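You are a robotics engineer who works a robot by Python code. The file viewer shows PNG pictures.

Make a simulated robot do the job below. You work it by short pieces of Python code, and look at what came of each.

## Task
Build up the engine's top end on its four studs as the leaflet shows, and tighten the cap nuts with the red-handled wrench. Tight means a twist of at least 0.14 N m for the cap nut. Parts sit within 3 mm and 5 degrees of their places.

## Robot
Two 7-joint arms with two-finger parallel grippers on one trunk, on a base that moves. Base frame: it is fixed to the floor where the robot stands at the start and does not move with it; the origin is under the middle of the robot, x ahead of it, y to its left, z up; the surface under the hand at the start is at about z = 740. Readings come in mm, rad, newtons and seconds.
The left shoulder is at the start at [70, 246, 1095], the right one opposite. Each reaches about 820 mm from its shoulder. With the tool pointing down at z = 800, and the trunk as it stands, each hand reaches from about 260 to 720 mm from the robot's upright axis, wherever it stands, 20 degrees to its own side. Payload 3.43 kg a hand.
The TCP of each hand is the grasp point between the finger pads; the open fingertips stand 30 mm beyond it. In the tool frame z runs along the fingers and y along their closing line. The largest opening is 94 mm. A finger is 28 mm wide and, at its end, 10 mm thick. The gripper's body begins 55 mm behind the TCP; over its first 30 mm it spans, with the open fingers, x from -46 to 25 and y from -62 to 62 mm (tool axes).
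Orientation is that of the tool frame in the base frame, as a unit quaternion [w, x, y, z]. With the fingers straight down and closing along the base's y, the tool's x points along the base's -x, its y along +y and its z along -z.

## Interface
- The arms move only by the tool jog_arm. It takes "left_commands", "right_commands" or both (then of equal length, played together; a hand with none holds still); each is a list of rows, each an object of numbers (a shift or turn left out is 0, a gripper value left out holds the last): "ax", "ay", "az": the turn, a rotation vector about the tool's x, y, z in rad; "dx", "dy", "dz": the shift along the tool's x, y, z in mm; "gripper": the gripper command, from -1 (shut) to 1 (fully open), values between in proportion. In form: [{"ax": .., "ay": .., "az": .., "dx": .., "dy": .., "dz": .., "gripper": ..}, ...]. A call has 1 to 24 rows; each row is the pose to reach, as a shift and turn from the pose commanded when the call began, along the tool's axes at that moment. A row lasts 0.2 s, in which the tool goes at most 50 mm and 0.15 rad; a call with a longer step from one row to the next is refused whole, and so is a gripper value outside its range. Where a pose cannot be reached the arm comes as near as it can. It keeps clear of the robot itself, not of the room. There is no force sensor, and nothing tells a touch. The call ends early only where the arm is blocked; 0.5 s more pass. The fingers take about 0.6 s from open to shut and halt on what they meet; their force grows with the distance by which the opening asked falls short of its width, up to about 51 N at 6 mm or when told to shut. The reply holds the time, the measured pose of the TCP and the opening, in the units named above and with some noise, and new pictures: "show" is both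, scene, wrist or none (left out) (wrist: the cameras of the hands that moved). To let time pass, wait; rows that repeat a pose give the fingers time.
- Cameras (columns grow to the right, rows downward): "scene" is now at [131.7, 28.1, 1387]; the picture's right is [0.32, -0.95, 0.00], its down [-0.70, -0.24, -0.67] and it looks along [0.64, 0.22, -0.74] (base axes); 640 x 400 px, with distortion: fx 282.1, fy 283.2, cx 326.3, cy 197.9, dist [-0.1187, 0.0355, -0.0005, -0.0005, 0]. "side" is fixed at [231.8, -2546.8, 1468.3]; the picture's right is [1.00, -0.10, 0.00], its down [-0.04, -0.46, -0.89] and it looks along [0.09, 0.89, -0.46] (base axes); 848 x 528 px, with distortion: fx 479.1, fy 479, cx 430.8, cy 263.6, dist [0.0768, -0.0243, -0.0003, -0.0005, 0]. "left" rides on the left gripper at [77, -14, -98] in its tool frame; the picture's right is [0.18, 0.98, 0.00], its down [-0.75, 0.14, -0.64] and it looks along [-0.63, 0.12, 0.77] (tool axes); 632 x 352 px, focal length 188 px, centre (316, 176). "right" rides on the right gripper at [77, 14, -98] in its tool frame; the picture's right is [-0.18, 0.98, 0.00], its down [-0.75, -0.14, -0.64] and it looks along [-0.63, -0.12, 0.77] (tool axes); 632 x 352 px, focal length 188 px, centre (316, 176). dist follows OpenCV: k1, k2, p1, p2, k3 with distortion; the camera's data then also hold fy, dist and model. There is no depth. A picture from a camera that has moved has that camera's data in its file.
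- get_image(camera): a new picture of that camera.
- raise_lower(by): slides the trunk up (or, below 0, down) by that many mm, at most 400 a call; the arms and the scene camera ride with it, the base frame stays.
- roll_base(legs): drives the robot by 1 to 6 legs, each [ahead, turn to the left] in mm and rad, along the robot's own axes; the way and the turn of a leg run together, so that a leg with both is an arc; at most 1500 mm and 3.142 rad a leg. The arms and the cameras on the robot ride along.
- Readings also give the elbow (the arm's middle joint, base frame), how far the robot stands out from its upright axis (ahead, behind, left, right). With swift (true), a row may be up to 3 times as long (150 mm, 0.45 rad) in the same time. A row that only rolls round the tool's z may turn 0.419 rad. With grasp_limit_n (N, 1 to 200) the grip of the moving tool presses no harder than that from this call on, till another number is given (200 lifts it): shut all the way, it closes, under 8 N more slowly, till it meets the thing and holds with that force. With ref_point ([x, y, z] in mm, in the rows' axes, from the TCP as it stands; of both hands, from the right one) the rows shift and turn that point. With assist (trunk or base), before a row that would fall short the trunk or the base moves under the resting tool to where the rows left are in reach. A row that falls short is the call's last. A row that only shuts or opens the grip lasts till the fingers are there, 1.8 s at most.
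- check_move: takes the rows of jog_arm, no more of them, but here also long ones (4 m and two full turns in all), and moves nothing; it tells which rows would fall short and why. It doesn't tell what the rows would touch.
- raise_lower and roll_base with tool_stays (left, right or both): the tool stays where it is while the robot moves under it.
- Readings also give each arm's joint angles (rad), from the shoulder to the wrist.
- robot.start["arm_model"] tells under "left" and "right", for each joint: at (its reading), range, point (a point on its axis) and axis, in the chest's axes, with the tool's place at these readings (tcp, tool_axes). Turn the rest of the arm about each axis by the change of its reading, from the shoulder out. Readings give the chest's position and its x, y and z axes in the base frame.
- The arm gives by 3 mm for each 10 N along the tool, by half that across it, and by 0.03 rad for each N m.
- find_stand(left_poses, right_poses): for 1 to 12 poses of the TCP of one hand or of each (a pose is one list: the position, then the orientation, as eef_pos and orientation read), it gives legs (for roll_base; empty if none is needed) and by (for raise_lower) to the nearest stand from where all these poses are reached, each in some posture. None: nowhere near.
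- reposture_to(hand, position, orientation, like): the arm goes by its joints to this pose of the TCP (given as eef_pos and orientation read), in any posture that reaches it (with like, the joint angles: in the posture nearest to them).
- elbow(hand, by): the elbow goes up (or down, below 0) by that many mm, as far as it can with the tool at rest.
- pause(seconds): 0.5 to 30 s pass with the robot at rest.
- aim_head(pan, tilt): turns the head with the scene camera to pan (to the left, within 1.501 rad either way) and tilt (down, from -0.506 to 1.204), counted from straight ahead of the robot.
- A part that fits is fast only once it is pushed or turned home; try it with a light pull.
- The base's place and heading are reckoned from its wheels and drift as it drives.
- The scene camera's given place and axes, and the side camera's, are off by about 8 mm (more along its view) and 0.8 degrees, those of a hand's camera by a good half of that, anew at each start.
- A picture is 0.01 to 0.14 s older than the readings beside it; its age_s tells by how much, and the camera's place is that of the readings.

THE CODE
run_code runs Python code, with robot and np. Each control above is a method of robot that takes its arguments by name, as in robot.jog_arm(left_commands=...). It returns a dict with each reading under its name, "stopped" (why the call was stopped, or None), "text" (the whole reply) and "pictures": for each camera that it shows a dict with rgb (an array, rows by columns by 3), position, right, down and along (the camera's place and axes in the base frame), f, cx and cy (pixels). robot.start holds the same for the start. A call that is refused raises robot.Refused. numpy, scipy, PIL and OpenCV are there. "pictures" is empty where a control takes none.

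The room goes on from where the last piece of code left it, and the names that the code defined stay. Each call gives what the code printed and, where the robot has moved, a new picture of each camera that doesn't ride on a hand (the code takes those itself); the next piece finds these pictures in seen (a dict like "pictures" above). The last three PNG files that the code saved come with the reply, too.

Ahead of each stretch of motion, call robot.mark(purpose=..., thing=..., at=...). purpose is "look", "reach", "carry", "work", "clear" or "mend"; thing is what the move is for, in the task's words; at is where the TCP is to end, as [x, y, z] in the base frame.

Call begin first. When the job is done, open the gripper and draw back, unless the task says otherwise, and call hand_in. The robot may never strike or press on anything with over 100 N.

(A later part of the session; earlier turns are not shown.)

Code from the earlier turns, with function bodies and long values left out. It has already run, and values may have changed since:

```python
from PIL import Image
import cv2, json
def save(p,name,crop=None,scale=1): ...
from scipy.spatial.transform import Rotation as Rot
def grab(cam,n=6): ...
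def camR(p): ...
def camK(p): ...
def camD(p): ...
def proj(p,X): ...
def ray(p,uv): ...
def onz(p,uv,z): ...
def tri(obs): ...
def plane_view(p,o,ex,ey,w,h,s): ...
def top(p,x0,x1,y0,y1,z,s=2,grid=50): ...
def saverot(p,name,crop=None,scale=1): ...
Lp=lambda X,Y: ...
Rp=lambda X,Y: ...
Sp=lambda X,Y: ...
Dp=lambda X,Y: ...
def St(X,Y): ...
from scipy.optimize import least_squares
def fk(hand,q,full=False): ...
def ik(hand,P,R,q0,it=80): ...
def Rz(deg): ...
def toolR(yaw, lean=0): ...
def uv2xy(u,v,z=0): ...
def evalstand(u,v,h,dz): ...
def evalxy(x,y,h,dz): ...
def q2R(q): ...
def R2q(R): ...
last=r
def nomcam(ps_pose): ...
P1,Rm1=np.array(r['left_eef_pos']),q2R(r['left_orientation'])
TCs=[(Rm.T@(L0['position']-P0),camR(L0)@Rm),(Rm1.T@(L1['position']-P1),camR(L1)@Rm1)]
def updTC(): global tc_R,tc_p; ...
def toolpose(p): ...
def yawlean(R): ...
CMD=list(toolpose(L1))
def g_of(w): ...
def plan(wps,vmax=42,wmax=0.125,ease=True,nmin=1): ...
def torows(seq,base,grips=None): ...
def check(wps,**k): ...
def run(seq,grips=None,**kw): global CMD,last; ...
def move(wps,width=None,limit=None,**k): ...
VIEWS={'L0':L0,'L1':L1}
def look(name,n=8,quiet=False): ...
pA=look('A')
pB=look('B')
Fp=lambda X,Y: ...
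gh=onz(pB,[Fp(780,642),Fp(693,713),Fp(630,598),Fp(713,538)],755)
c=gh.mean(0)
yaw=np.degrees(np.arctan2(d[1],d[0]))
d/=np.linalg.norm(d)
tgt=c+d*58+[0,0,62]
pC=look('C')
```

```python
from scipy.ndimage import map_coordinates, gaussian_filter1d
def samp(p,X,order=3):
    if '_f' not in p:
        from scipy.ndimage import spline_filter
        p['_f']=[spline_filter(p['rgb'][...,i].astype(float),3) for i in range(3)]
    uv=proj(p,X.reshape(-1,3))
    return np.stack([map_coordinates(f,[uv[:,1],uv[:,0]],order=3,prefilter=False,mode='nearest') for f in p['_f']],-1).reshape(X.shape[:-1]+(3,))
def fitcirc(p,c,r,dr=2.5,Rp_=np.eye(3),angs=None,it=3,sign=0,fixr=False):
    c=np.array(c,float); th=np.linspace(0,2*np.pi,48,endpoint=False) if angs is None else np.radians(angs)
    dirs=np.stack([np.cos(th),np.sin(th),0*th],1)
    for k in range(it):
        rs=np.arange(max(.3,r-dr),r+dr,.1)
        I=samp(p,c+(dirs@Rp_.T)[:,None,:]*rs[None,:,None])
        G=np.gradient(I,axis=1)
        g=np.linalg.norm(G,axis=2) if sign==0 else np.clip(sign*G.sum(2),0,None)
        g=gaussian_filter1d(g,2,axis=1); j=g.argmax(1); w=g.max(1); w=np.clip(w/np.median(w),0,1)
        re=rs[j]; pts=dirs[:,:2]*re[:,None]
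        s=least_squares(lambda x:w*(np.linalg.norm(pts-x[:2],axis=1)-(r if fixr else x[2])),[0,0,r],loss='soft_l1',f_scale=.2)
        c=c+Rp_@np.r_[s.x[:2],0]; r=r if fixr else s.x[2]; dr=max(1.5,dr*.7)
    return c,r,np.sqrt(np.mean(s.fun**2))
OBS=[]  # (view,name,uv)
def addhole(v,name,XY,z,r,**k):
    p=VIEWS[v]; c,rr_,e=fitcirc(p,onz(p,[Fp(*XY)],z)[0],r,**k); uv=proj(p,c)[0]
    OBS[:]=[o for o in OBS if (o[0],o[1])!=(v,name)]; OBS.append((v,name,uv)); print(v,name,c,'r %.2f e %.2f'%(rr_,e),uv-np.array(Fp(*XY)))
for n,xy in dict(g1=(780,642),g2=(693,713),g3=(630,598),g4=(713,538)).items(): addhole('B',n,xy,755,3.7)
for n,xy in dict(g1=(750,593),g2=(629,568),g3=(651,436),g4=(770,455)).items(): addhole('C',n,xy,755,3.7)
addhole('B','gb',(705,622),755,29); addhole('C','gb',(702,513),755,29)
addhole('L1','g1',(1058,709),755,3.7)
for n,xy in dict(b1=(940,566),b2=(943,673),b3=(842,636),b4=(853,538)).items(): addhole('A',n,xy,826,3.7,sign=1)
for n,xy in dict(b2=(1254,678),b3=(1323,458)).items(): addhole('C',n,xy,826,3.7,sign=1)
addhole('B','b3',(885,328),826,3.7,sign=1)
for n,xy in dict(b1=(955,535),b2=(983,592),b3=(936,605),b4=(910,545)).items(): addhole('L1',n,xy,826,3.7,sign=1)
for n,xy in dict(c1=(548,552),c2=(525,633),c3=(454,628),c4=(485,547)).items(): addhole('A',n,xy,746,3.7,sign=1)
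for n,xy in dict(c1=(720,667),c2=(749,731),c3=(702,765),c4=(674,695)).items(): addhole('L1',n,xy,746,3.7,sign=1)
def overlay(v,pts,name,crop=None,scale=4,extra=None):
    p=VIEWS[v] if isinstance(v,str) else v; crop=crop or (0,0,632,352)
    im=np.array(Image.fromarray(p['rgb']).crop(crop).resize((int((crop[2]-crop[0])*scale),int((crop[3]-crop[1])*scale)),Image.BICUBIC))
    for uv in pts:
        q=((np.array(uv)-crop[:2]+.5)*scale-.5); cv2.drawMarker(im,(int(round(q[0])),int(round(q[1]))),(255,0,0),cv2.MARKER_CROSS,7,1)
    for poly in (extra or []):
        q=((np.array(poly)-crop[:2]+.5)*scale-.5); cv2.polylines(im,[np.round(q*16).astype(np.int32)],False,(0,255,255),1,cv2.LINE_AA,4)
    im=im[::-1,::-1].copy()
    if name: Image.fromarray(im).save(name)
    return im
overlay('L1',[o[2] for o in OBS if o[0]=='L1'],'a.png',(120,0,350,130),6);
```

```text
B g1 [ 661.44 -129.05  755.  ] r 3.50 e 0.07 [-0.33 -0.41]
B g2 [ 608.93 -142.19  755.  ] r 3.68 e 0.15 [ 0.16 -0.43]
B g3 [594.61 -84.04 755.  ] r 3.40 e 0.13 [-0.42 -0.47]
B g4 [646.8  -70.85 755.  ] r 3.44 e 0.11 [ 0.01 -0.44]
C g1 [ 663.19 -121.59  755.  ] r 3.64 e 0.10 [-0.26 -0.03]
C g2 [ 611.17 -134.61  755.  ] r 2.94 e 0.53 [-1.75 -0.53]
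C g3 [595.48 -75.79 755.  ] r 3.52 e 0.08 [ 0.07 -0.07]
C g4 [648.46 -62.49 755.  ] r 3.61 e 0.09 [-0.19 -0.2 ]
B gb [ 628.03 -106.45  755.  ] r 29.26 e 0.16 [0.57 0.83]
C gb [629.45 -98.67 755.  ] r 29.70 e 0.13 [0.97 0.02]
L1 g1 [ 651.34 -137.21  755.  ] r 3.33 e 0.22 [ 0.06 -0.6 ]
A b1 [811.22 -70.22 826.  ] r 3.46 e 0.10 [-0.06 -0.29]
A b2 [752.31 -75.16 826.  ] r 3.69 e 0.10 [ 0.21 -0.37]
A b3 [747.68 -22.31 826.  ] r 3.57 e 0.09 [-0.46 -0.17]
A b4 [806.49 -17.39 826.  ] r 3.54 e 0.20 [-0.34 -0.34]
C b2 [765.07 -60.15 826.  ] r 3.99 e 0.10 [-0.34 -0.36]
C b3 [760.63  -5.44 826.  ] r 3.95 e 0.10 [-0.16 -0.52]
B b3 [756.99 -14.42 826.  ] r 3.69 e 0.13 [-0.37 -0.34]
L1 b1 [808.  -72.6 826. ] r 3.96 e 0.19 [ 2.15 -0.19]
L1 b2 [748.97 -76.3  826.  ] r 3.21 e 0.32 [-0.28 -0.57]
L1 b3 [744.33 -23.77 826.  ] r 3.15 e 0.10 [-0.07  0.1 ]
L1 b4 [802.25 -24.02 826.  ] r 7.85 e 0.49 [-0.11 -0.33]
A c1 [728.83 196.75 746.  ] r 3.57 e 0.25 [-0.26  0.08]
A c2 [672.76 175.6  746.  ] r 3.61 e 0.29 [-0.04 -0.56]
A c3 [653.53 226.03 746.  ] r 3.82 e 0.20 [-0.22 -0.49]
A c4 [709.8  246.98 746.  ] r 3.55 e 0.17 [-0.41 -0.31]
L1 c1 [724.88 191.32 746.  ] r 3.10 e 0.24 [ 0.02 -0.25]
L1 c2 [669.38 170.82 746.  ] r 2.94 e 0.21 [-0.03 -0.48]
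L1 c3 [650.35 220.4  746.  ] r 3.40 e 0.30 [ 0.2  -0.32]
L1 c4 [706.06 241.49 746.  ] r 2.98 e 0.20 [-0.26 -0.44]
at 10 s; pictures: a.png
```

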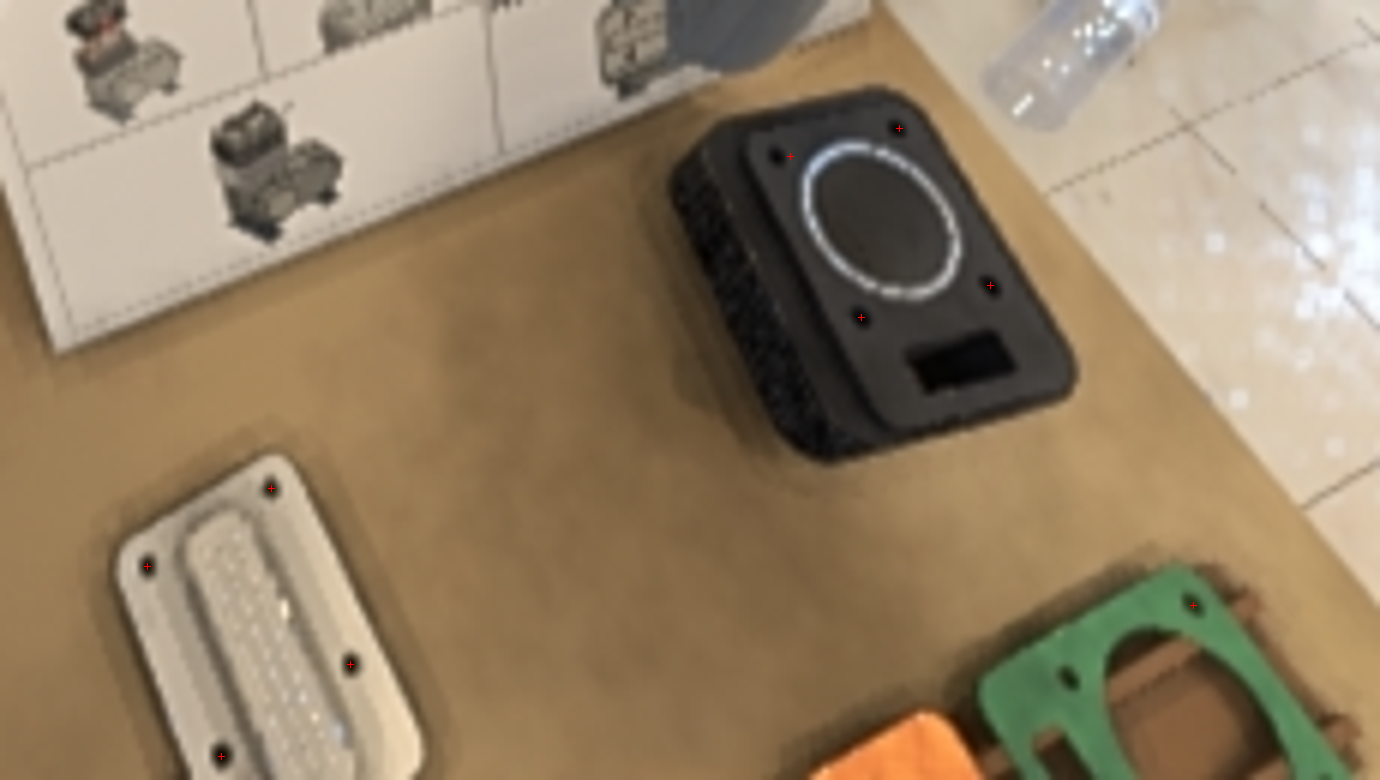

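```python
OBS[:]=[o for o in OBS if (o[0],o[1]) not in [('L1','b4'),('L1','b1'),('C','g2')]]
CAL=np.zeros(7)  # dp in tool axes, rotvec in cam axes (deg), df
def corr(p,cal=None,dv=None):
    cal=CAL if cal is None else cal
    P,R=toolpose(p)
    if dv is not None: P=P+dv[:3]; R=Rot.from_rotvec(np.radians(dv[3:])).as_matrix()@R
    Rc=Rot.from_rotvec(np.radians(cal[3:6])).as_matrix()@tc_R@R.T
    q=dict(p); q['position']=P+R@(tc_p+cal[:3]); q['right'],q['down'],q['along']=Rc; q['f']=p['f']+cal[6]
    return q
SG={'1':(-1,1),'2':(-1,-1),'3':(1,-1),'4':(1,1),'b':(0,0)}
def partpt(pose,k,ab):
    s=SG[k]; return np.array(pose[:3])+Rz(pose[3])@np.array([s[0]*ab[0]/2,-s[1]*ab[1]/2,0])
PARTS={'g':[629,-100,755,104],'b':[779,-46,826,184.6],'c':[691,211,746,200]}
for k in '1234': print(k,partpt(PARTS['g'],k,[60,54]),partpt(PARTS['b'],k,[60,54]))
def bundle(sp=0.15,sr=0.03,sf=0.1,verbose=True):
    views=sorted({o[0] for o in OBS}); pn=sorted({o[1][0] for o in OBS if o[1][0] in PARTS and len(o[1])==2})
    def unpack(x):
        return x[:7],x[7:9],{n:x[9+4*i:13+4*i] for i,n in enumerate(pn)},{v:x[9+4*len(pn)+6*i:15+4*len(pn)+6*i] for i,v in enumerate(views)}
    def res(x):
        cal,ab,pp,dv=unpack(x); cams={v:corr(VIEWS[v],cal,dv[v]) for v in views}
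        r=[(proj(cams[v],partpt(pp[n[0]],n[1],ab))[0]-uv)/0.15 for v,n,uv in OBS]
        r+=[cal[:3]/4,cal[3:6]/.5,cal[6:]/sf]+[np.r_[dv[v][:3]/sp,dv[v][3:]/sr] for v in views]
        return np.concatenate(r)
    x0=np.r_[CAL,60,54,np.concatenate([PARTS[n] for n in pn]),np.zeros(6*len(views))]
    s=least_squares(res,x0,loss='soft_l1',f_scale=2); cov=np.linalg.inv(s.jac.T@s.jac); sd=np.sqrt(np.diag(cov))
    cal,ab,pp,dv=unpack(s.x); cs,as_,ps,_=unpack(sd)
    if verbose:
        print('cost',s.cost,'cal',cal,'+-',cs,'ab',ab,as_)
        for n in pn: print(n,pp[n],ps[n])
        for v in views: print(v,dv[v],' res px',np.round([np.linalg.norm(s.fun[2*i:2*i+2])*.15 for i,o in enumerate(OBS) if o[0]==v],2))
    return cal,ab,pp,dv
out=bundle()
out2=bundle(sp=.7,sr=.15,sf=2)
```

```text
1 [ 662.46 -122.58  755.  ] [806.74 -16.68 826.  ]
2 [ 610.06 -135.64  755.  ] [811.07 -70.51 826.  ]
3 [595.54 -77.42 755.  ] [751.26 -75.32 826.  ]
4 [647.94 -64.36 755.  ] [746.93 -21.49 826.  ]
cost 375.0495264120983 cal [-3.5  11.8   4.02 -0.54  0.22 -0.18 -0.06] +- [0.76 1.2  1.67 0.13 0.1  0.14 0.11] ab [52.99 57.36] [0.19 0.18]
b [775.62 -34.54 825.88  95.09] [0.83 0.52 1.62 0.24]
c [689.05 216.58 752.06 110.18] [1.26 0.74 1.3  0.23]
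g [ 619.   -100.2   758.61   99.19] [0.93 0.45 1.7  0.31]
A [-0.01 -0.02  0.04 -0.    0.01  0.  ]  res px [0.28 0.51 0.16 0.47 0.33 0.2  0.37 0.44]
B [-0.03  0.06  0.07  0.01  0.   -0.01]  res px [0.44 6.49 0.53 5.8  0.13 0.2 ]
C [ 0.05 -0.04 -0.09  0.    0.    0.01]  res px [0.66 0.49 7.54 0.14 0.2  0.21]
L1 [ 0.    0.01 -0.02 -0.    0.   -0.01]  res px [0.12 0.12 0.27 0.28 0.25 0.42 0.25]
cost 357.93068130243 cal [-0.76 19.22 -0.77 -0.37  0.33  0.31 -6.1 ] +- [1.72 2.28 3.15 0.25 0.24 0.32 1.33] ab [54.03 57.78] [0.38 0.28]
b [770.86 -32.94 833.34  95.11] [1.51 1.11 3.23 0.45]
c [680.72 222.11 757.14 110.5 ] [2.88 1.94 3.17 0.42]
g [ 612.46 -100.44  767.17  100.1 ] [2.01 1.33 3.4  0.48]
A [ 0.74 -0.42  0.59 -0.01  0.09 -0.09]  res px [0.49 0.75 0.43 0.6  0.43 0.26 0.5  0.37]
B [-0.37 -0.59 -0.48  0.07  0.04 -0.1 ]  res px [0.6  5.72 0.61 5.25 0.11 0.01]
C [-0.37  0.46  0.6   0.22 -0.1   0.13]  res px [0.66 0.47 6.82 0.3  0.19 0.18]
L1 [ 0.05  0.55 -0.73  0.05  0.12  0.16]  res px [0.12 0.07 0.29 0.34 0.22 0.45 0.29]
at 10 s; pictures: none, as the robot has not moved
```

```python
mp={'1':'2','2':'3','3':'4','4':'1'}
OBS[:]=[(v,n[0]+mp[n[1]] if n[0] in 'bc' else n,uv) for v,n,uv in OBS]
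out=bundle()
out2=bundle(sp=.7,sr=.15,sf=2)
```

```text
cost 13.082175970484911 cal [-4.06  9.35  6.47 -0.28  0.17 -0.37 -0.02] +- [0.69 0.95 1.46 0.11 0.09 0.13 0.1 ] ab [58.03 52.19] [0.14 0.13]
b [777.09 -35.52 824.41 184.6 ] [0.67 0.44 1.44 0.19]
c [691.49 215.43 750.9  200.25] [1.06 0.64 1.19 0.18]
g [ 620.98 -100.23  756.06  103.66] [0.77 0.43 1.41 0.15]
A [-0.07 -0.07  0.09 -0.01  0.01  0.01]  res px [0.08 0.14 0.02 0.19 0.06 0.13 0.08 0.13]
B [ 0.05  0.16 -0.02  0.01 -0.01  0.01]  res px [0.02 0.17 0.14 0.08 0.08 0.06]
C [ 0.02 -0.11 -0.05 -0.    0.01 -0.  ]  res px [0.13 0.07 0.15 0.08 0.08 0.09]
L1 [-0.    0.02 -0.02  0.   -0.   -0.02]  res px [0.11 0.06 0.14 0.08 0.11 0.15 0.03]
cost 8.171783507463878 cal [-2.31  9.16  4.41 -0.14  0.11 -0.25  0.26] +- [1.54 1.72 3.24 0.19 0.21 0.3  0.86] ab [57.95 52.07] [0.24 0.24]
b [776.64 -35.43 826.89 184.62] [1.27 1.04 3.17 0.38]
c [690.89 215.19 753.82 200.36] [2.37 1.61 3.23 0.36]
g [ 620.97 -100.19  758.53  103.81] [1.63 1.28 3.22 0.33]
A [ 0.03  0.08  0.63  0.01 -0.01 -0.01]  res px [0.04 0.06 0.04 0.11 0.04 0.08 0.12 0.09]
B [ 0.05  0.42 -0.15  0.03 -0.01  0.03]  res px [0.06 0.14 0.16 0.06 0.09 0.04]
C [ 0.09 -0.49 -0.23 -0.03  0.03  0.02]  res px [0.1  0.03 0.09 0.08 0.04 0.04]
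L1 [-0.17 -0.03 -0.19 -0.02  0.04 -0.1 ]  res px [0.02 0.04 0.06 0.09 0.13 0.09 0.04]
at 10 s; pictures: none, as the robot has not moved
```

```python
CAL=out[0].copy()
def toolcam(p,cal=None):
    cal=CAL if cal is None else cal
    q=dict(p); q['position']=tc_p+cal[:3]; q['right'],q['down'],q['along']=Rot.from_rotvec(np.radians(cal[3:6])).as_matrix()@tc_R; q['f']=p['f']+cal[6]; return q
tcam=toolcam(pC)
ex=[]
for s in (-1,1):
    y=s*47.1
    ex.append(proj(tcam,[[14,y,-20],[14,y,30],[-14,y,30],[-14,y,-20]]))
    ex.append(proj(tcam,[[14,y,30],[14,y+s*10,30]]))
ex.append(proj(tcam,[[25,-62,-55],[25,62,-55]]))
overlay('C',[],'a.png',(130,100,490,260),4,ex)
overlay('A',[],'b.png',(340,125,430,245),9,ex)
overlay('A',[],'c.png',(170,105,260,225),9,ex);
```

```text
at 10 s; pictures: a.png, b.png, c.png
```

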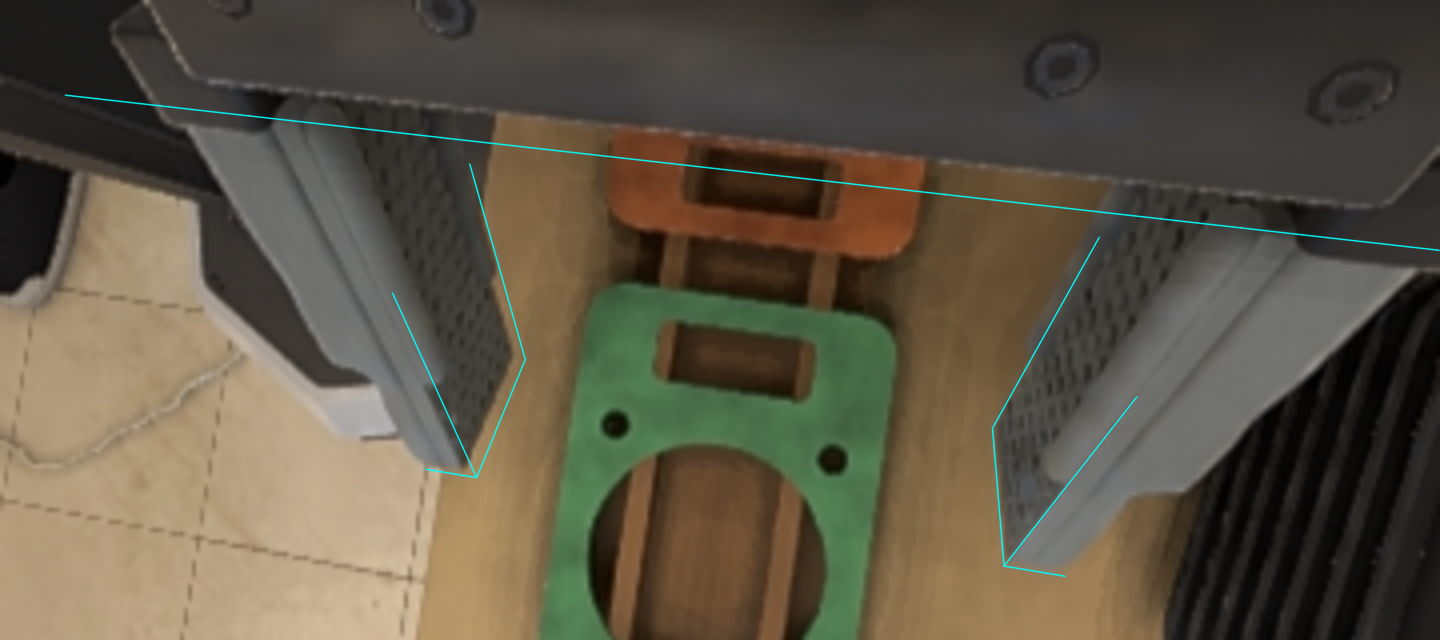

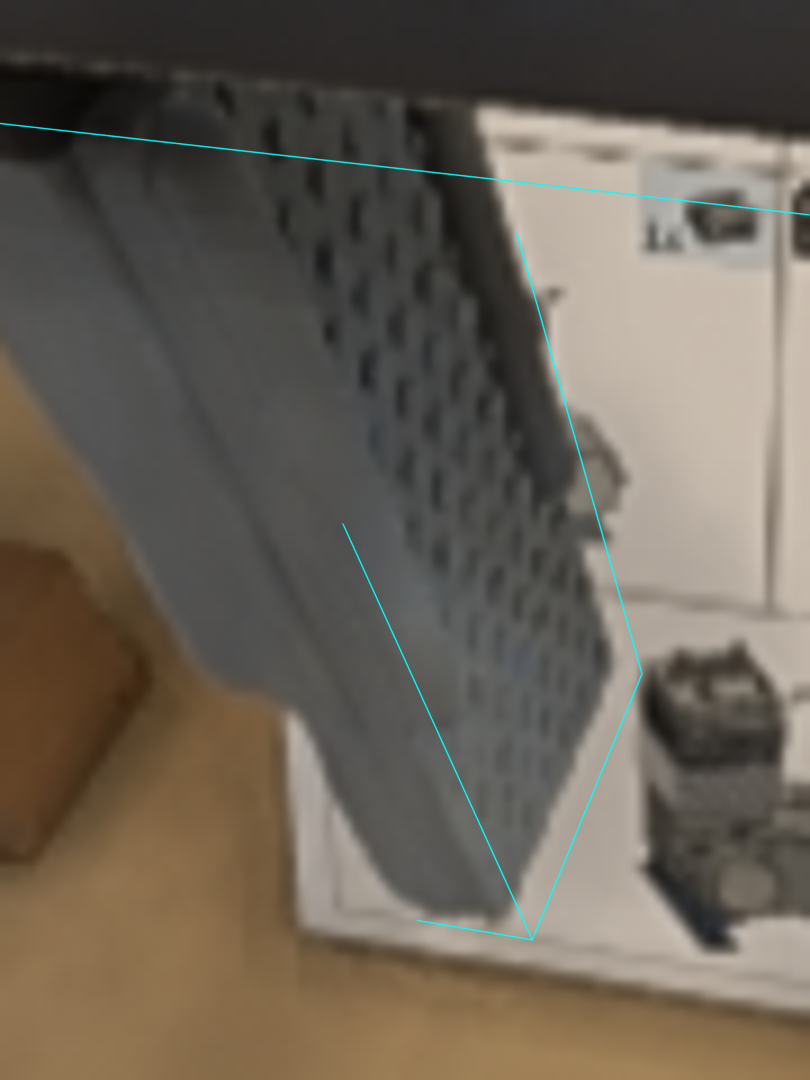

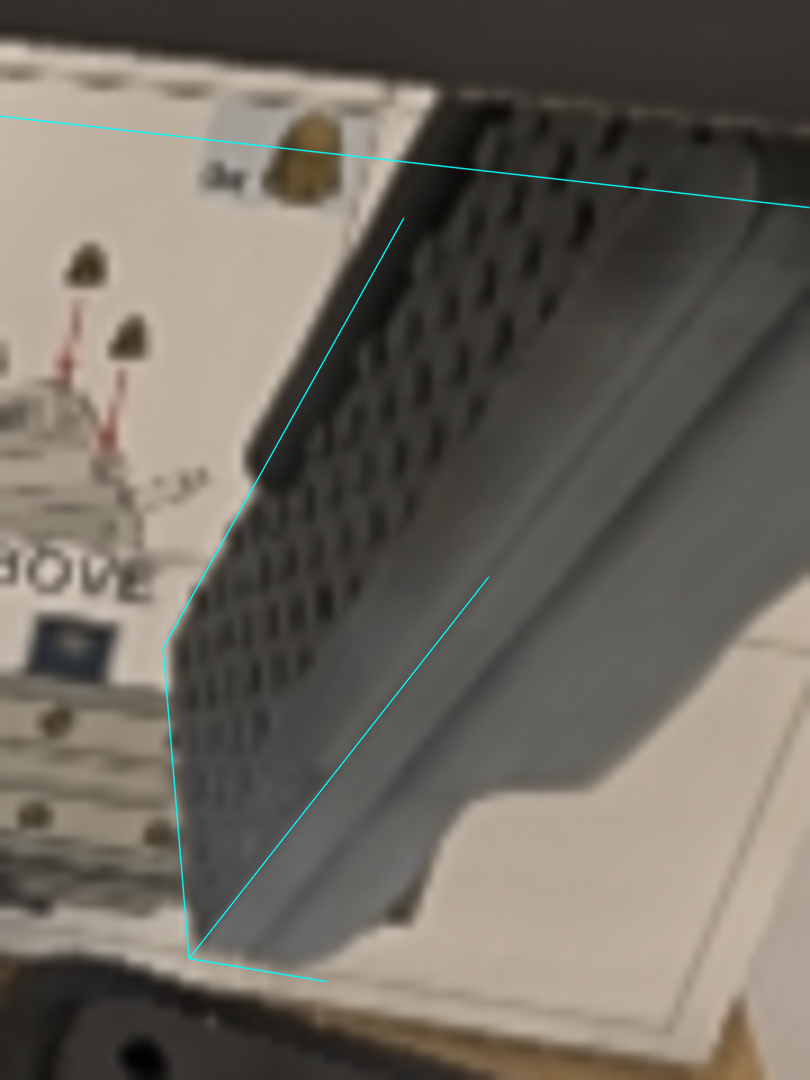

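```python
for v in 'ABC':
    p=VIEWS[v]; Pr,Rr=p['reading']; TCs.append((Rr.T@(p['position']-Pr),camR(p)@Rr))
print(np.array([t[0] for t in TCs])); 
PARTS.update({k:list(v) for k,v in out[2].items()})
cv=lambda v:corr(VIEWS[v])
print('leaflet L',*tri([(cv('L1'),Fp(642,615)),(cv('A'),Fp(518,463))]))
print('leaflet R',*tri([(cv('B'),Fp(1165,483)),(cv('A'),Fp(992,540))]))
def partview(p,pose,z=None,half=(75,55),s=8,name=None,grid=10,extra=None):
    c=np.array(pose[:3],float); 
    if z is not None: c[2]=z
    R=Rz(pose[3]); ex=-R[:,0]; ey=R[:,1]   # tunnel end to the left; seen from above
    o=c-ex*half[0]-ey*half[1]; im=plane_view(p,o,ex,ey,2*half[0],2*half[1],s).copy()
    for a in range(-(half[0]//grid)*grid,half[0],grid):
        u=int((half[0]-a)*s); cv2.line(im,(u,0),(u,10),(0,255,255),1); cv2.putText(im,str(a),(u-10,22),0,.4,(0,255,255),1)
        for b in range(-(half[1]//grid)*grid,half[1],grid): cv2.circle(im,(u,int((half[1]+b)*s)),1,(0,255,255),-1)
    for b in range(-(half[1]//grid)*grid,half[1],grid):
        v=int((half[1]+b)*s); cv2.putText(im,str(b),(2,v+4),0,.4,(0,255,255),1)
    if name: Image.fromarray(im).save(name)
    return im
partview(cv('C'),PARTS['g'],name='a.png'); partview(cv('B'),PARTS['g'],name='b.png'); partview(cv('A'),PARTS['b'],half=(85,65),s=7,name='c.png');
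```

```text
[[  77.8   -13.6   -99.84]
 [  77.98  -14.61  -99.76]
 [  78.54  -14.95  -98.2 ]
 [  78.08  -12.76  -98.85]
 [  76.03  -12.89 -101.02]]
leaflet L [786.08 280.5  745.25] [array([ 0.1, -0.7]), array([-0.5,  0.6])]
leaflet R [ 884.95 -126.54  747.16] [array([-0.9, -0.2]), array([ 0.4, -0.2])]
at 10 s; pictures: a.png, b.png, c.png
```

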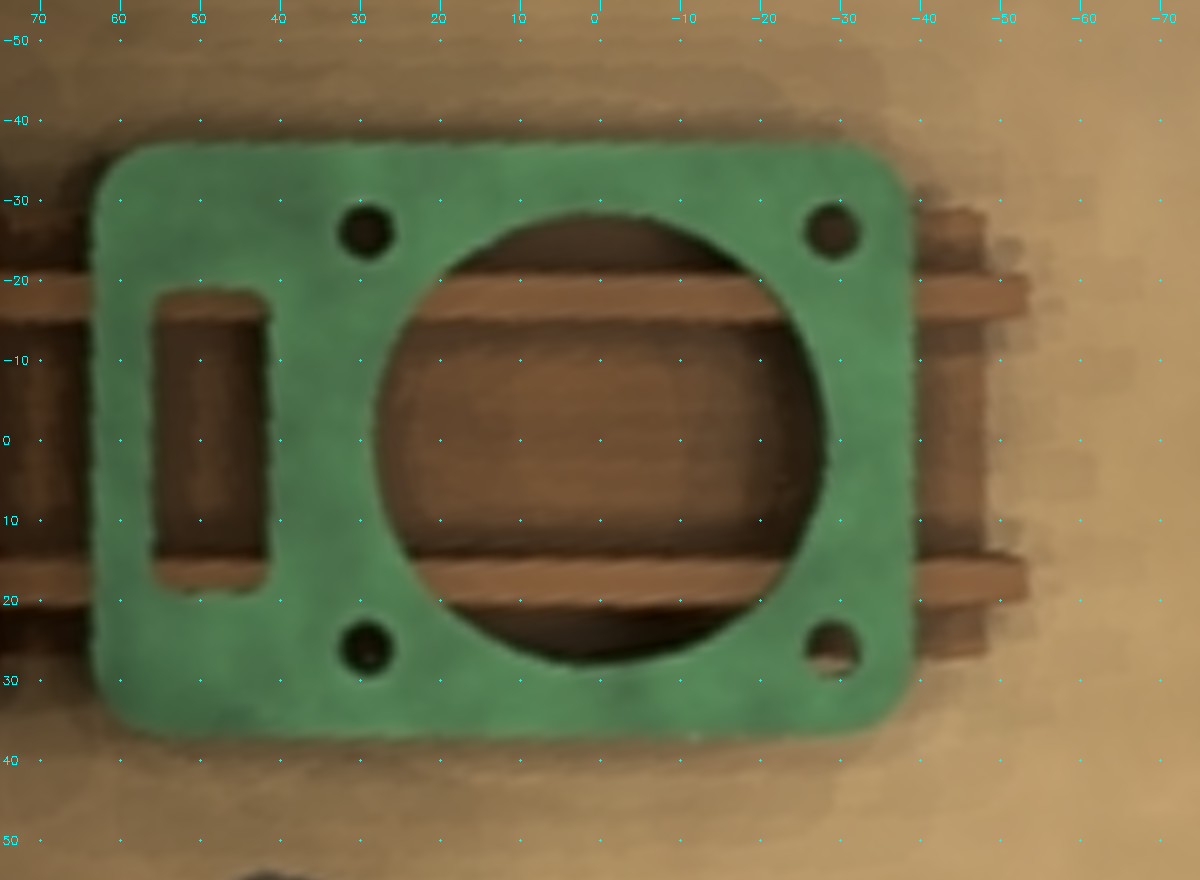

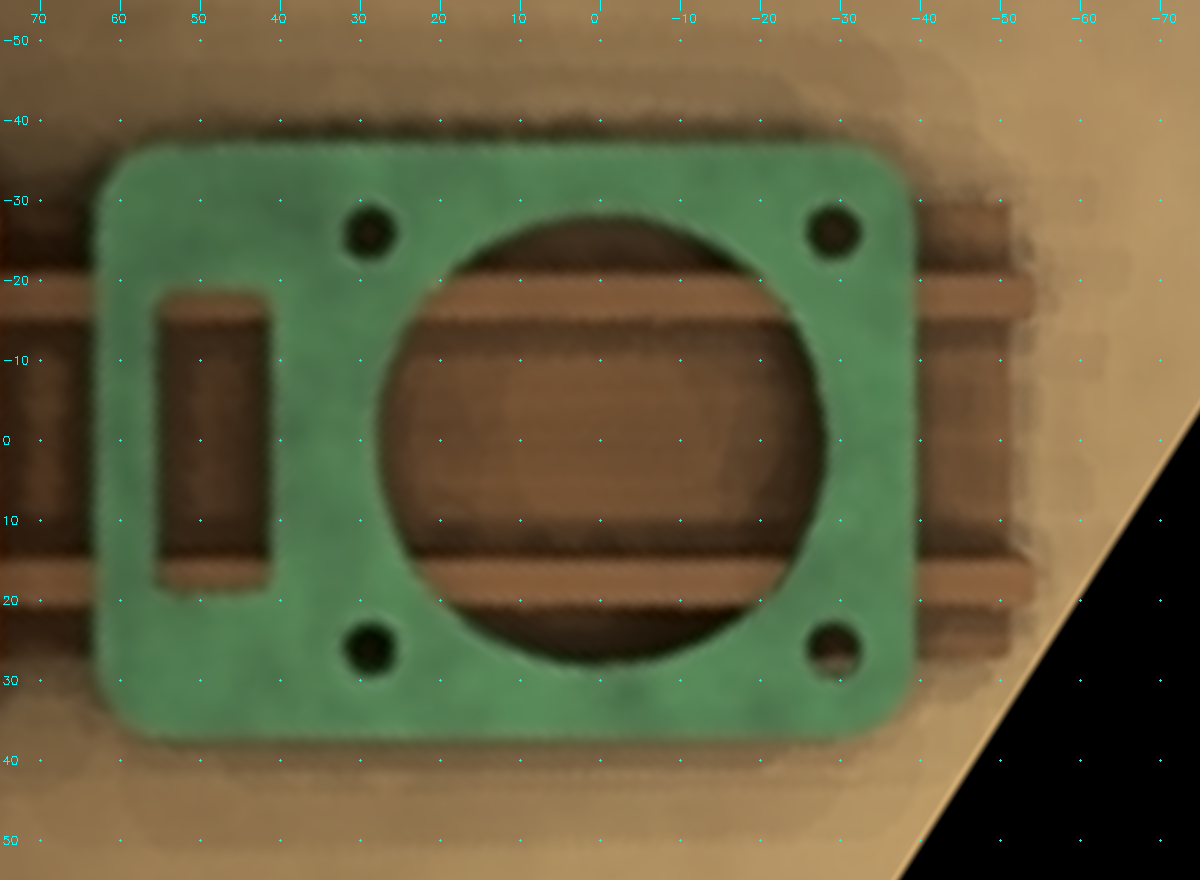

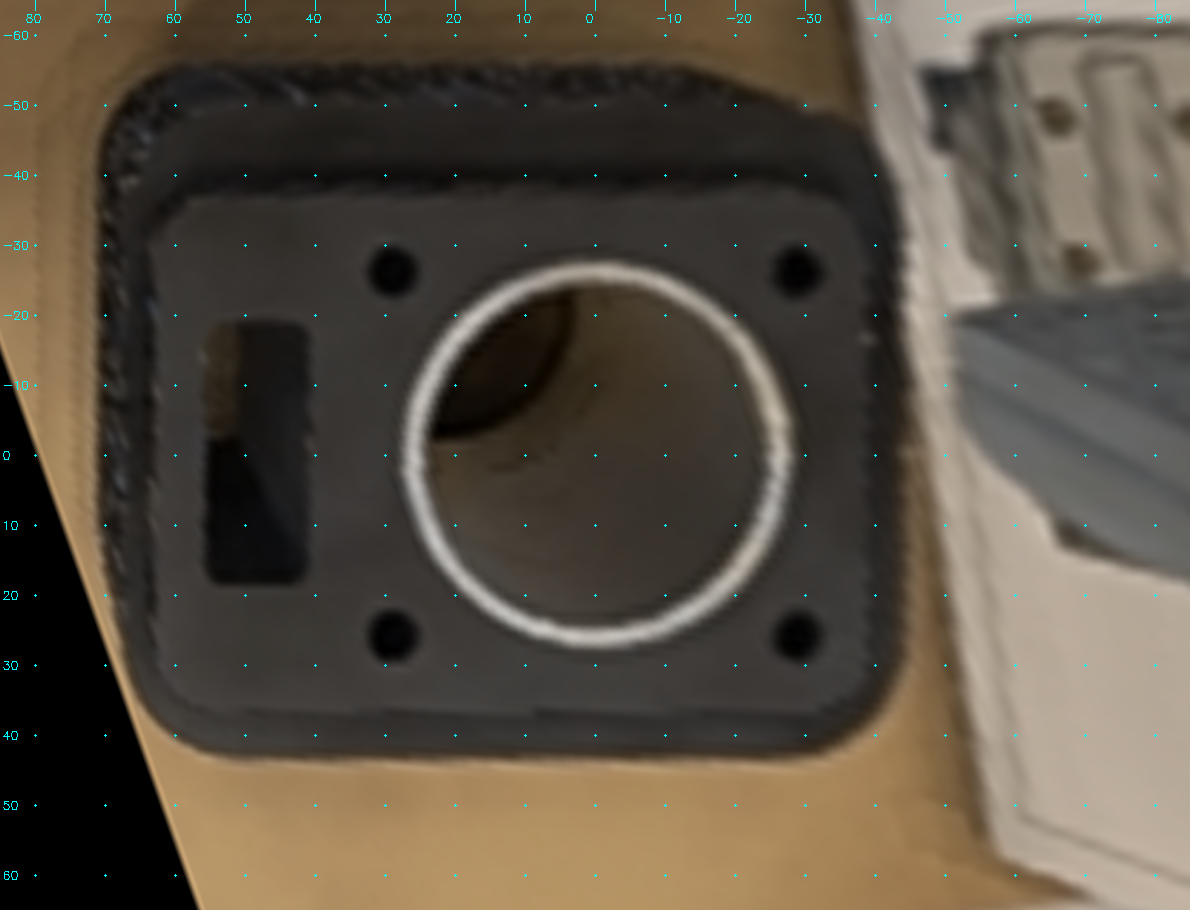

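```python
updTC(); print(tc_p)
OFF=[np.zeros(3),np.eye(3)]
def setoff(p):
    P,R=toolpose(p); OFF[0]=P-CMD[0]; OFF[1]=R@CMD[1].T
def aim(P,R): return (np.array(P,float)-OFF[0],OFF[1].T@R)
setoff(pC); print(OFF[0])
g=PARTS['g']; dg=Rz(g[3])[:,0]
Pg=np.array(g[:3])+dg*53+[0,0,23.2]; Rg=toolR(g[3],42); print(Pg)
robot.mark(purpose='reach',thing='green base gasket',at=Pg.tolist())
move([aim(Pg,Rg)],vmax=14,width=88)
pD=look('D'); print(toolpose(pD)[0]-Pg)
saverot(pD,'a.png',None,2.2)
partview(cv('D'),PARTS['g'],name='b.png');
```

```text
[ 77.69 -13.76 -99.53]
[ 1.05  0.18 -1.26]
[608.47 -48.72 779.26]
D t 11.5 TCP [610.04 -49.99 779.6 ] yaw/lean/roll [103.43  41.71  -0.01] | meas-cmd [ 2.62 -1.09 -0.92] [ 0.24  0.04 -0.18] | read-cam [-1.24  0.39  0.6 ] w 88.1
   q [1.368, 0.955, 0.949, 2.094, 0.25, 0.407, 0.756] elbow [578.5, 344.9, 1120.9] chest [201.6, -29.8, 1173.6] base [202.7, -30.2, -0.3]
[ 1.58 -1.27  0.34]
at 11 s; pictures: scene, side, a.png, b.png
```

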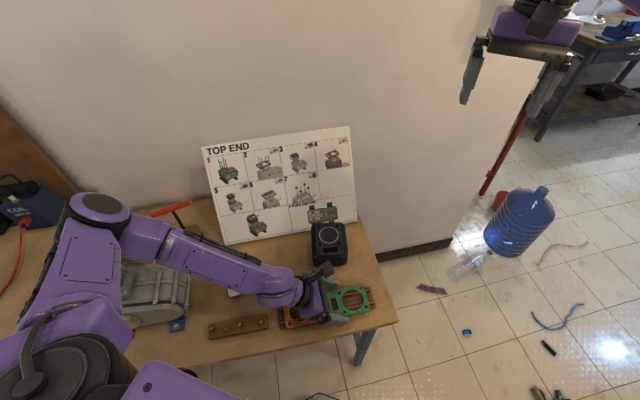

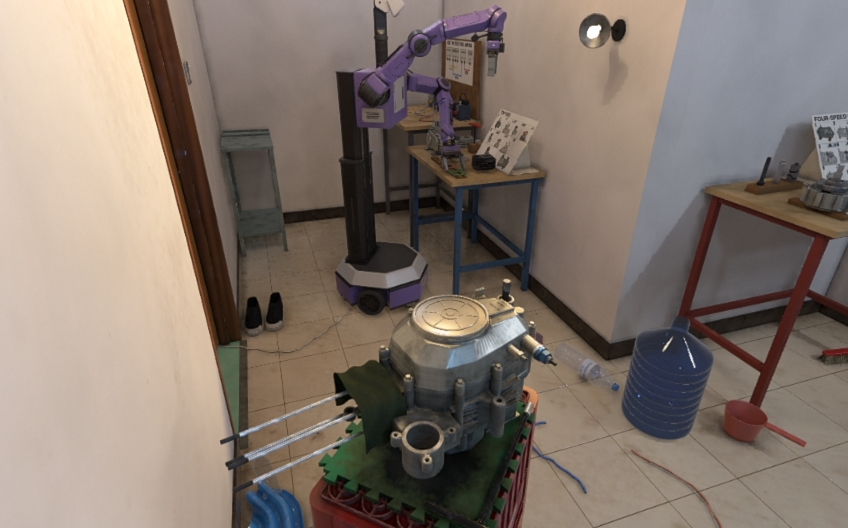

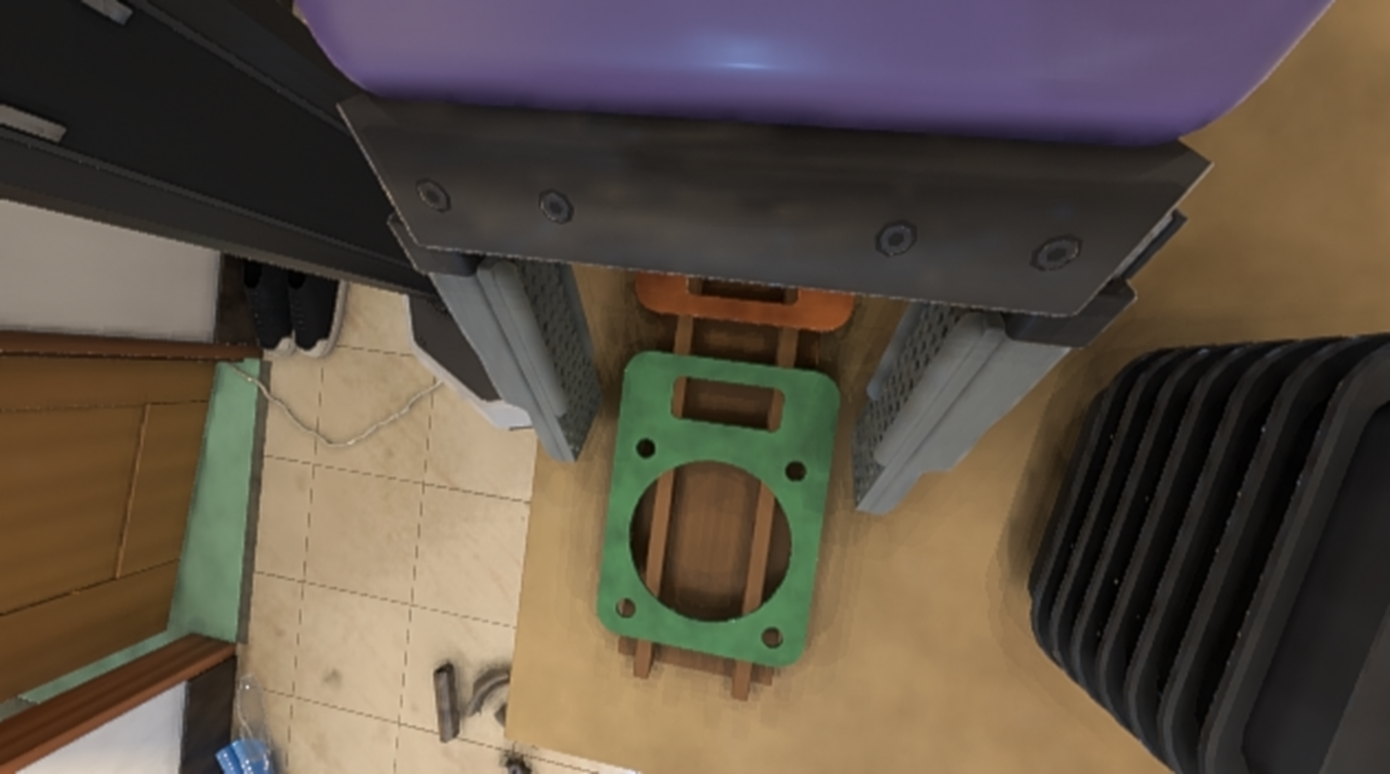

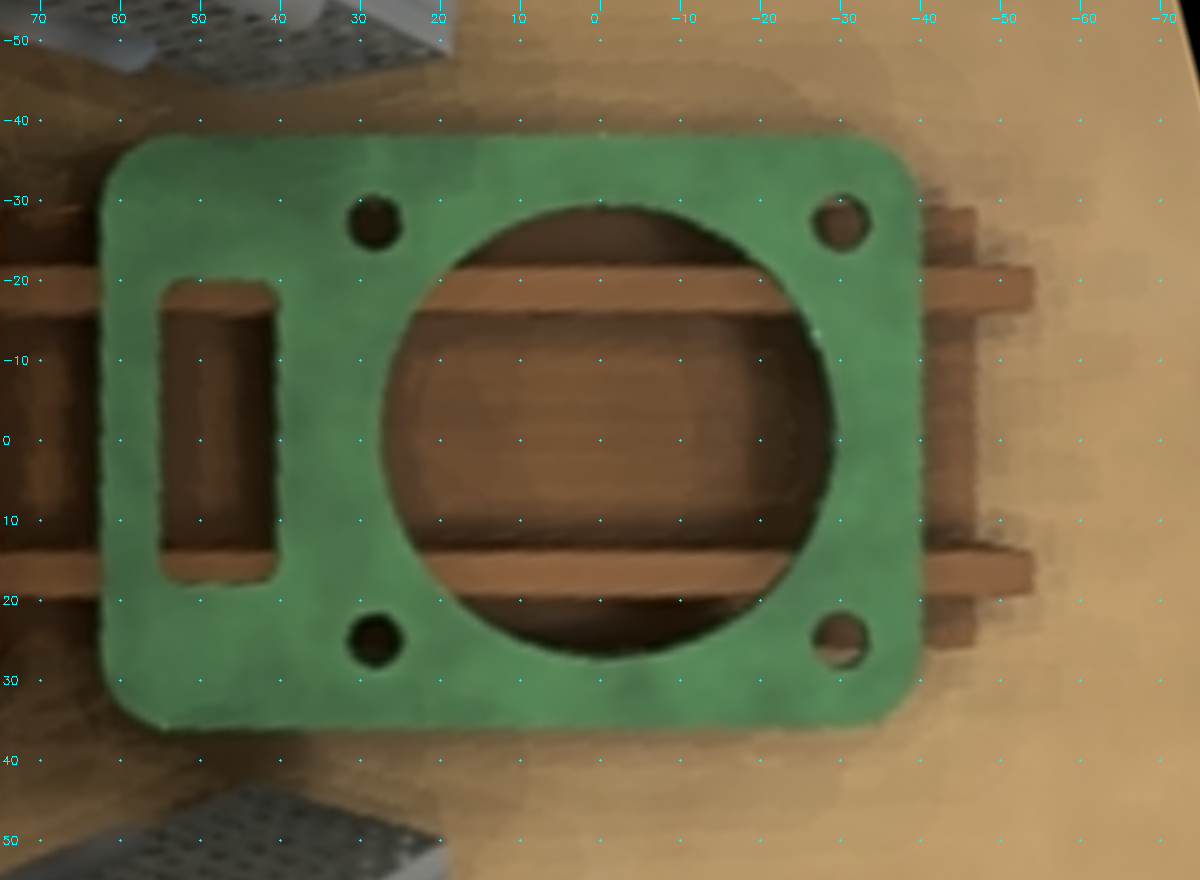

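```python
VIEWS['L1']['cmd']=(np.array([752.85,215.79,1177.86]),toolR(-17.17,-0.05)); VIEWS['L1']['reading']=(P1,Rm1)
VIEWS['A']['cmd']=(np.array([745.,70,1000]),toolR(14,0)); VIEWS['B']['cmd']=(np.array([655.,-35,885]),toolR(60,18))
VIEWS['C']['cmd']=(tgt,toolR(yaw,38)); VIEWS['D']['cmd']=tuple(CMD)
def autoholes(v,part,keys='1234',r=3.5,cam=None,pose=None,emax=.3,dr=2.2,**k):
    p=cam or cv(v); pose=PARTS[part] if pose is None else pose
    for kk in keys:
        c,rr_,e=fitcirc(p,partpt(pose,kk,[58,52]),r,dr=dr,**k); uv=proj(p,c)[0]
        OBS[:]=[o for o in OBS if (o[0],o[1])!=(v,part+kk)]
        ok=e<emax and abs(rr_-r)<.6
        if ok: OBS.append((v,part+kk,uv))
        print(v,part+kk,c,'r %.2f e %.2f'%(rr_,e),'' if ok else 'REJ')
autoholes('D','g'); autoholes('D','g','b',28.4)
for n,xy in dict(o1=(590,350),o3=(560,468),o4=(635,419)).items(): pass
PTS={}   # free 3D points
def rv(R): return np.degrees(Rot.from_matrix(R).as_rotvec())
def Rv(v): return Rot.from_rotvec(np.radians(v)).as_matrix()
def camfrom(p,P,R,cal):
    q=dict(p); q['position']=P+R@(TC0p+cal[:3]); q['right'],q['down'],q['along']=Rv(cal[3:6])@TC0R@R.T; q['f']=p['f']+cal[6]; return q
TC0p=tc_p.copy(); TC0R=tc_R.copy()
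SOL={'cal':CAL.copy(),'G':np.zeros(6),'nom':np.zeros(6),'ab':np.array([58.,52])}; DV={}
GC=np.array([620.,200,950])
def applyG(G,P,R): return GC+Rv(G[3:])@(P-GC)+G[:3],Rv(G[3:])@R
def viewpose(v,G=None,dv=None):
    G=SOL['G'] if G is None else G; dv=DV.get(v,np.zeros(6)) if dv is None else dv
    P,R=applyG(G,*VIEWS[v]['cmd']); return P+dv[:3],Rv(dv[3:])@R
def cv(v): return camfrom(VIEWS[v],*viewpose(v),SOL['cal'])
def bundle(scp=.5,scr=.1,sp=.75,sr=.14,sab=.3,verbose=True,commit=True,show=None):
    views=[v for v in VIEWS if 'cmd' in VIEWS[v]]
    pn=sorted({o[1][:-1] for o in OBS if o[1] not in PTS}); fn=sorted({o[1] for o in OBS if o[1] in PTS})
    n0=21; n1=n0+4*len(pn); n2=n1+3*len(fn)
    def unpack(x):
        return x[:7],x[7:13],x[13:19],x[19:21],{n:x[n0+4*i:n0+4+4*i] for i,n in enumerate(pn)},{n:x[n1+3*i:n1+3+3*i] for i,n in enumerate(fn)},{v:x[n2+6*i:n2+6+6*i] for i,v in enumerate(views)}
    byv={v:[o for o in OBS if o[0]==v] for v in views}; cR={v:camR(VIEWS[v]) for v in views}
    def resv(v,cal,G,nom,ab,pp,fp,d):
        p=VIEWS[v]; P,R=viewpose(v,G,d); cam=camfrom(p,P,R,cal); r=[]
        if byv[v]:
            X=np.array([fp[o[1]] if o[1] in fp else partpt(pp[o[1][:-1]],o[1][-1],ab) for o in byv[v]])
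            r.append(((proj(cam,X)-np.array([o[2] for o in byv[v]]))/np.array([[o[3] if len(o)>3 else .15] for o in byv[v]])).ravel())
        k=p.get('loose',1)
        r+=[d[:3]/scp/k,d[3:]/scr/k,(p['reading'][0]-P)/sp,rv(p['reading'][1]@R.T)/sr,(p['position']-P-R@(TC0p+nom[:3]))/sp,rv(cR[v].T@Rv(nom[3:])@TC0R@R.T)/sr]
        return np.concatenate(r)
    def res(x):
        cal,G,nom,ab,pp,fp,dv=unpack(x)
        return np.concatenate([resv(v,cal,G,nom,ab,pp,fp,dv[v]) for v in views]+[cal[:3]/6,cal[3:6]/.6,cal[6:]/.3,(ab-[58,52])/sab,G/3,nom/3])
    x0=np.concatenate([SOL['cal'],SOL['G'],SOL['nom'],SOL['ab']]+[PARTS[n] for n in pn]+[PTS[n] for n in fn]+[DV.get(v,np.zeros(6)) for v in views])
    lens=[2*len(byv[v])+18 for v in views]; st=np.r_[0,np.cumsum(lens)]
    def jac(x):
        f0=res(x); J=np.zeros((len(f0),len(x))); h=1e-4
        for j in range(n2):
            y=x.copy(); y[j]+=h
            if j<n0: J[:,j]=(res(y)-f0)/h; continue
            nm=pn[(j-n0)//4] if j<n1 else fn[(j-n1)//3]; u=unpack(y)
            for i,v in enumerate(views):
                if any((o[1]==nm) if j>=n1 else (o[1][:-1]==nm and o[1] not in PTS) for o in byv[v]): J[st[i]:st[i+1],j]=(resv(v,*u[:6],u[6][v])-f0[st[i]:st[i+1]])/h
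        u=unpack(x)
        for i,v in enumerate(views):
            for k in range(6):
                d=u[6][v].copy(); d[k]+=h; J[st[i]:st[i+1],n2+6*i+k]=(resv(v,*u[:6],d)-f0[st[i]:st[i+1]])/h
        return J
    s=least_squares(res,x0,jac=jac,loss='soft_l1',f_scale=2,max_nfev=25,ftol=1e-5); sd=np.sqrt(np.diag(np.linalg.pinv(s.jac.T@s.jac)))
    cal,G,nom,ab,pp,fp,dv=unpack(s.x); S=unpack(sd)
    if commit: SOL.update(cal=cal,G=G,nom=nom,ab=ab); PARTS.update(pp); PTS.update(fp); DV.update(dv)
    if verbose:
        print('cost %.1f n %d'%(s.cost,len(s.fun)-len(x0)),'cal',cal,'+-',S[0],'\n G',G,'nom',nom,'ab',ab)
        for n in pn: print(' ',n,pp[n],'+-',S[4][n])
        for n in fn: print(' ',n,fp[n],'+-',S[5][n])
        for i,v in enumerate(views):
            if show is None or v in show:
                f=s.fun[st[i]:st[i+1]]; k=2*len(byv[v]); print(' ',v,dv[v],'px/sig',np.round(np.linalg.norm(f[:k].reshape(-1,2),axis=1),1),'rd',np.round(f[k+6:k+9]*sp,1),'cam',np.round(f[k+12:k+15]*sp,1))
    return s
s=bundle()
print('TCP at D',viewpose('D')[0],yawlean(viewpose('D')[1]))
```

```text
D g1 [ 654.46 -123.16  756.06] r 3.61 e 0.36 REJ
D g2 [ 603.74 -135.39  756.06] r 3.65 e 0.29 
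D g3 [590.01 -78.8  756.06] r 3.41 e 0.08 
D g4 [640.7  -66.42 756.06] r 3.44 e 0.07 
D gb [ 622.31 -100.92  756.06] r 28.41 e 0.11 
cost 29.2 n 110 cal [-3.73  8.31  6.78 -0.15  0.28 -0.4   0.09] +- [1.15 1.2  2.26 0.13 0.14 0.21 0.28] 
 G [ 1.75 -0.42 -0.33  0.05 -0.03 -0.03] nom [ 0.16 -0.28  0.33 -0.02  0.   -0.04] ab [57.95 52.02]
  b [778.19 -35.96 825.47 184.43] +- [0.96 0.73 2.24 0.28]
  c [693.37 214.4  751.46 200.23] +- [1.53 1.02 2.16 0.27]
  g [ 622.63 -100.17  756.82  103.65] +- [1.13 0.86 2.19 0.24]
  L1 [-0.75  0.44  0.26 -0.05 -0.01  0.01] px/sig [0.1 0.3 0.5 0.8 0.8 0.5 0.3] rd [-0.5  0.6  0.1] cam [-0.9  0.2  0.6]
  A [ 0.19  0.14  0.84  0.04  0.1  -0.14] px/sig [0.3 0.9 0.4 1.2 0.2 0.6 0.7 0.6] rd [0.6 0.7 0.8] cam [ 0.2 -0.3 -0.1]
  B [ 0.72 -0.11 -1.01  0.02 -0.01 -0.03] px/sig [0.2 1.2 1.  0.4 0.5 0.6] rd [ 1.  -0.5 -0.1] cam [-0.3 -0.1 -0.3]
  C [-0.21 -0.01 -0.21 -0.1   0.02  0.08] px/sig [0.6 0.3 0.4 0.6 0.6 0.3] rd [ 0.9 -1.6 -0.6] cam [-0.8  0.7 -0.3]
  D [ 0.08 -0.49  0.02  0.13  0.09 -0.1 ] px/sig [0.1 0.1 0.6 0.5] rd [-0.4  0.1  0.2] cam [ 0.5 -0.2 -0.2]
TCP at D [609.21 -49.66 779.99] [103.48  41.76   0.02]
at 11 s; pictures: none, as the robot has not moved
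```

```python
_look=look
def look(name,n=8,quiet=False):
    p=_look(name,n,quiet); p['cmd']=(CMD[0].copy(),CMD[1].copy()); return p
def aim(P,R):
    G=SOL['G']; Ri=Rv(G[3:]).T; return (GC+Ri@(np.array(P,float)-G[:3]-GC),Ri@R)
def hold(width,limit=None,n=1):
    return run([(CMD[0].copy(),CMD[1].copy())]*n,[g_of(width)]*n,**({} if limit is None else {'grasp_limit_n':limit}))
seq=[(CMD[0]+[.8,.2,-2],CMD[1])]*2
run(seq,[None,-1],grasp_limit_n=25); print(last['left_width'],last['t'])
pE=look('E')
saverot(pE,'a.png',(150,20,480,240),4)
```

```text
72.9 12.7
E t 12.7 TCP [610.05 -50.11 776.84] yaw/lean/roll [103.44  41.78   0.1 ] | meas-cmd [ 1.83 -1.41 -1.68] [ 0.14  0.13 -0.18] | read-cam [-0.55  0.51  1.16] w 72.9
   q [1.358, 0.955, 0.953, 2.086, 0.244, 0.401, 0.759] elbow [577.5, 344.0, 1115.1] chest [201.5, -29.8, 1173.6] base [202.7, -30.2, -0.3]
at 13 s; pictures: scene, side, a.png
```

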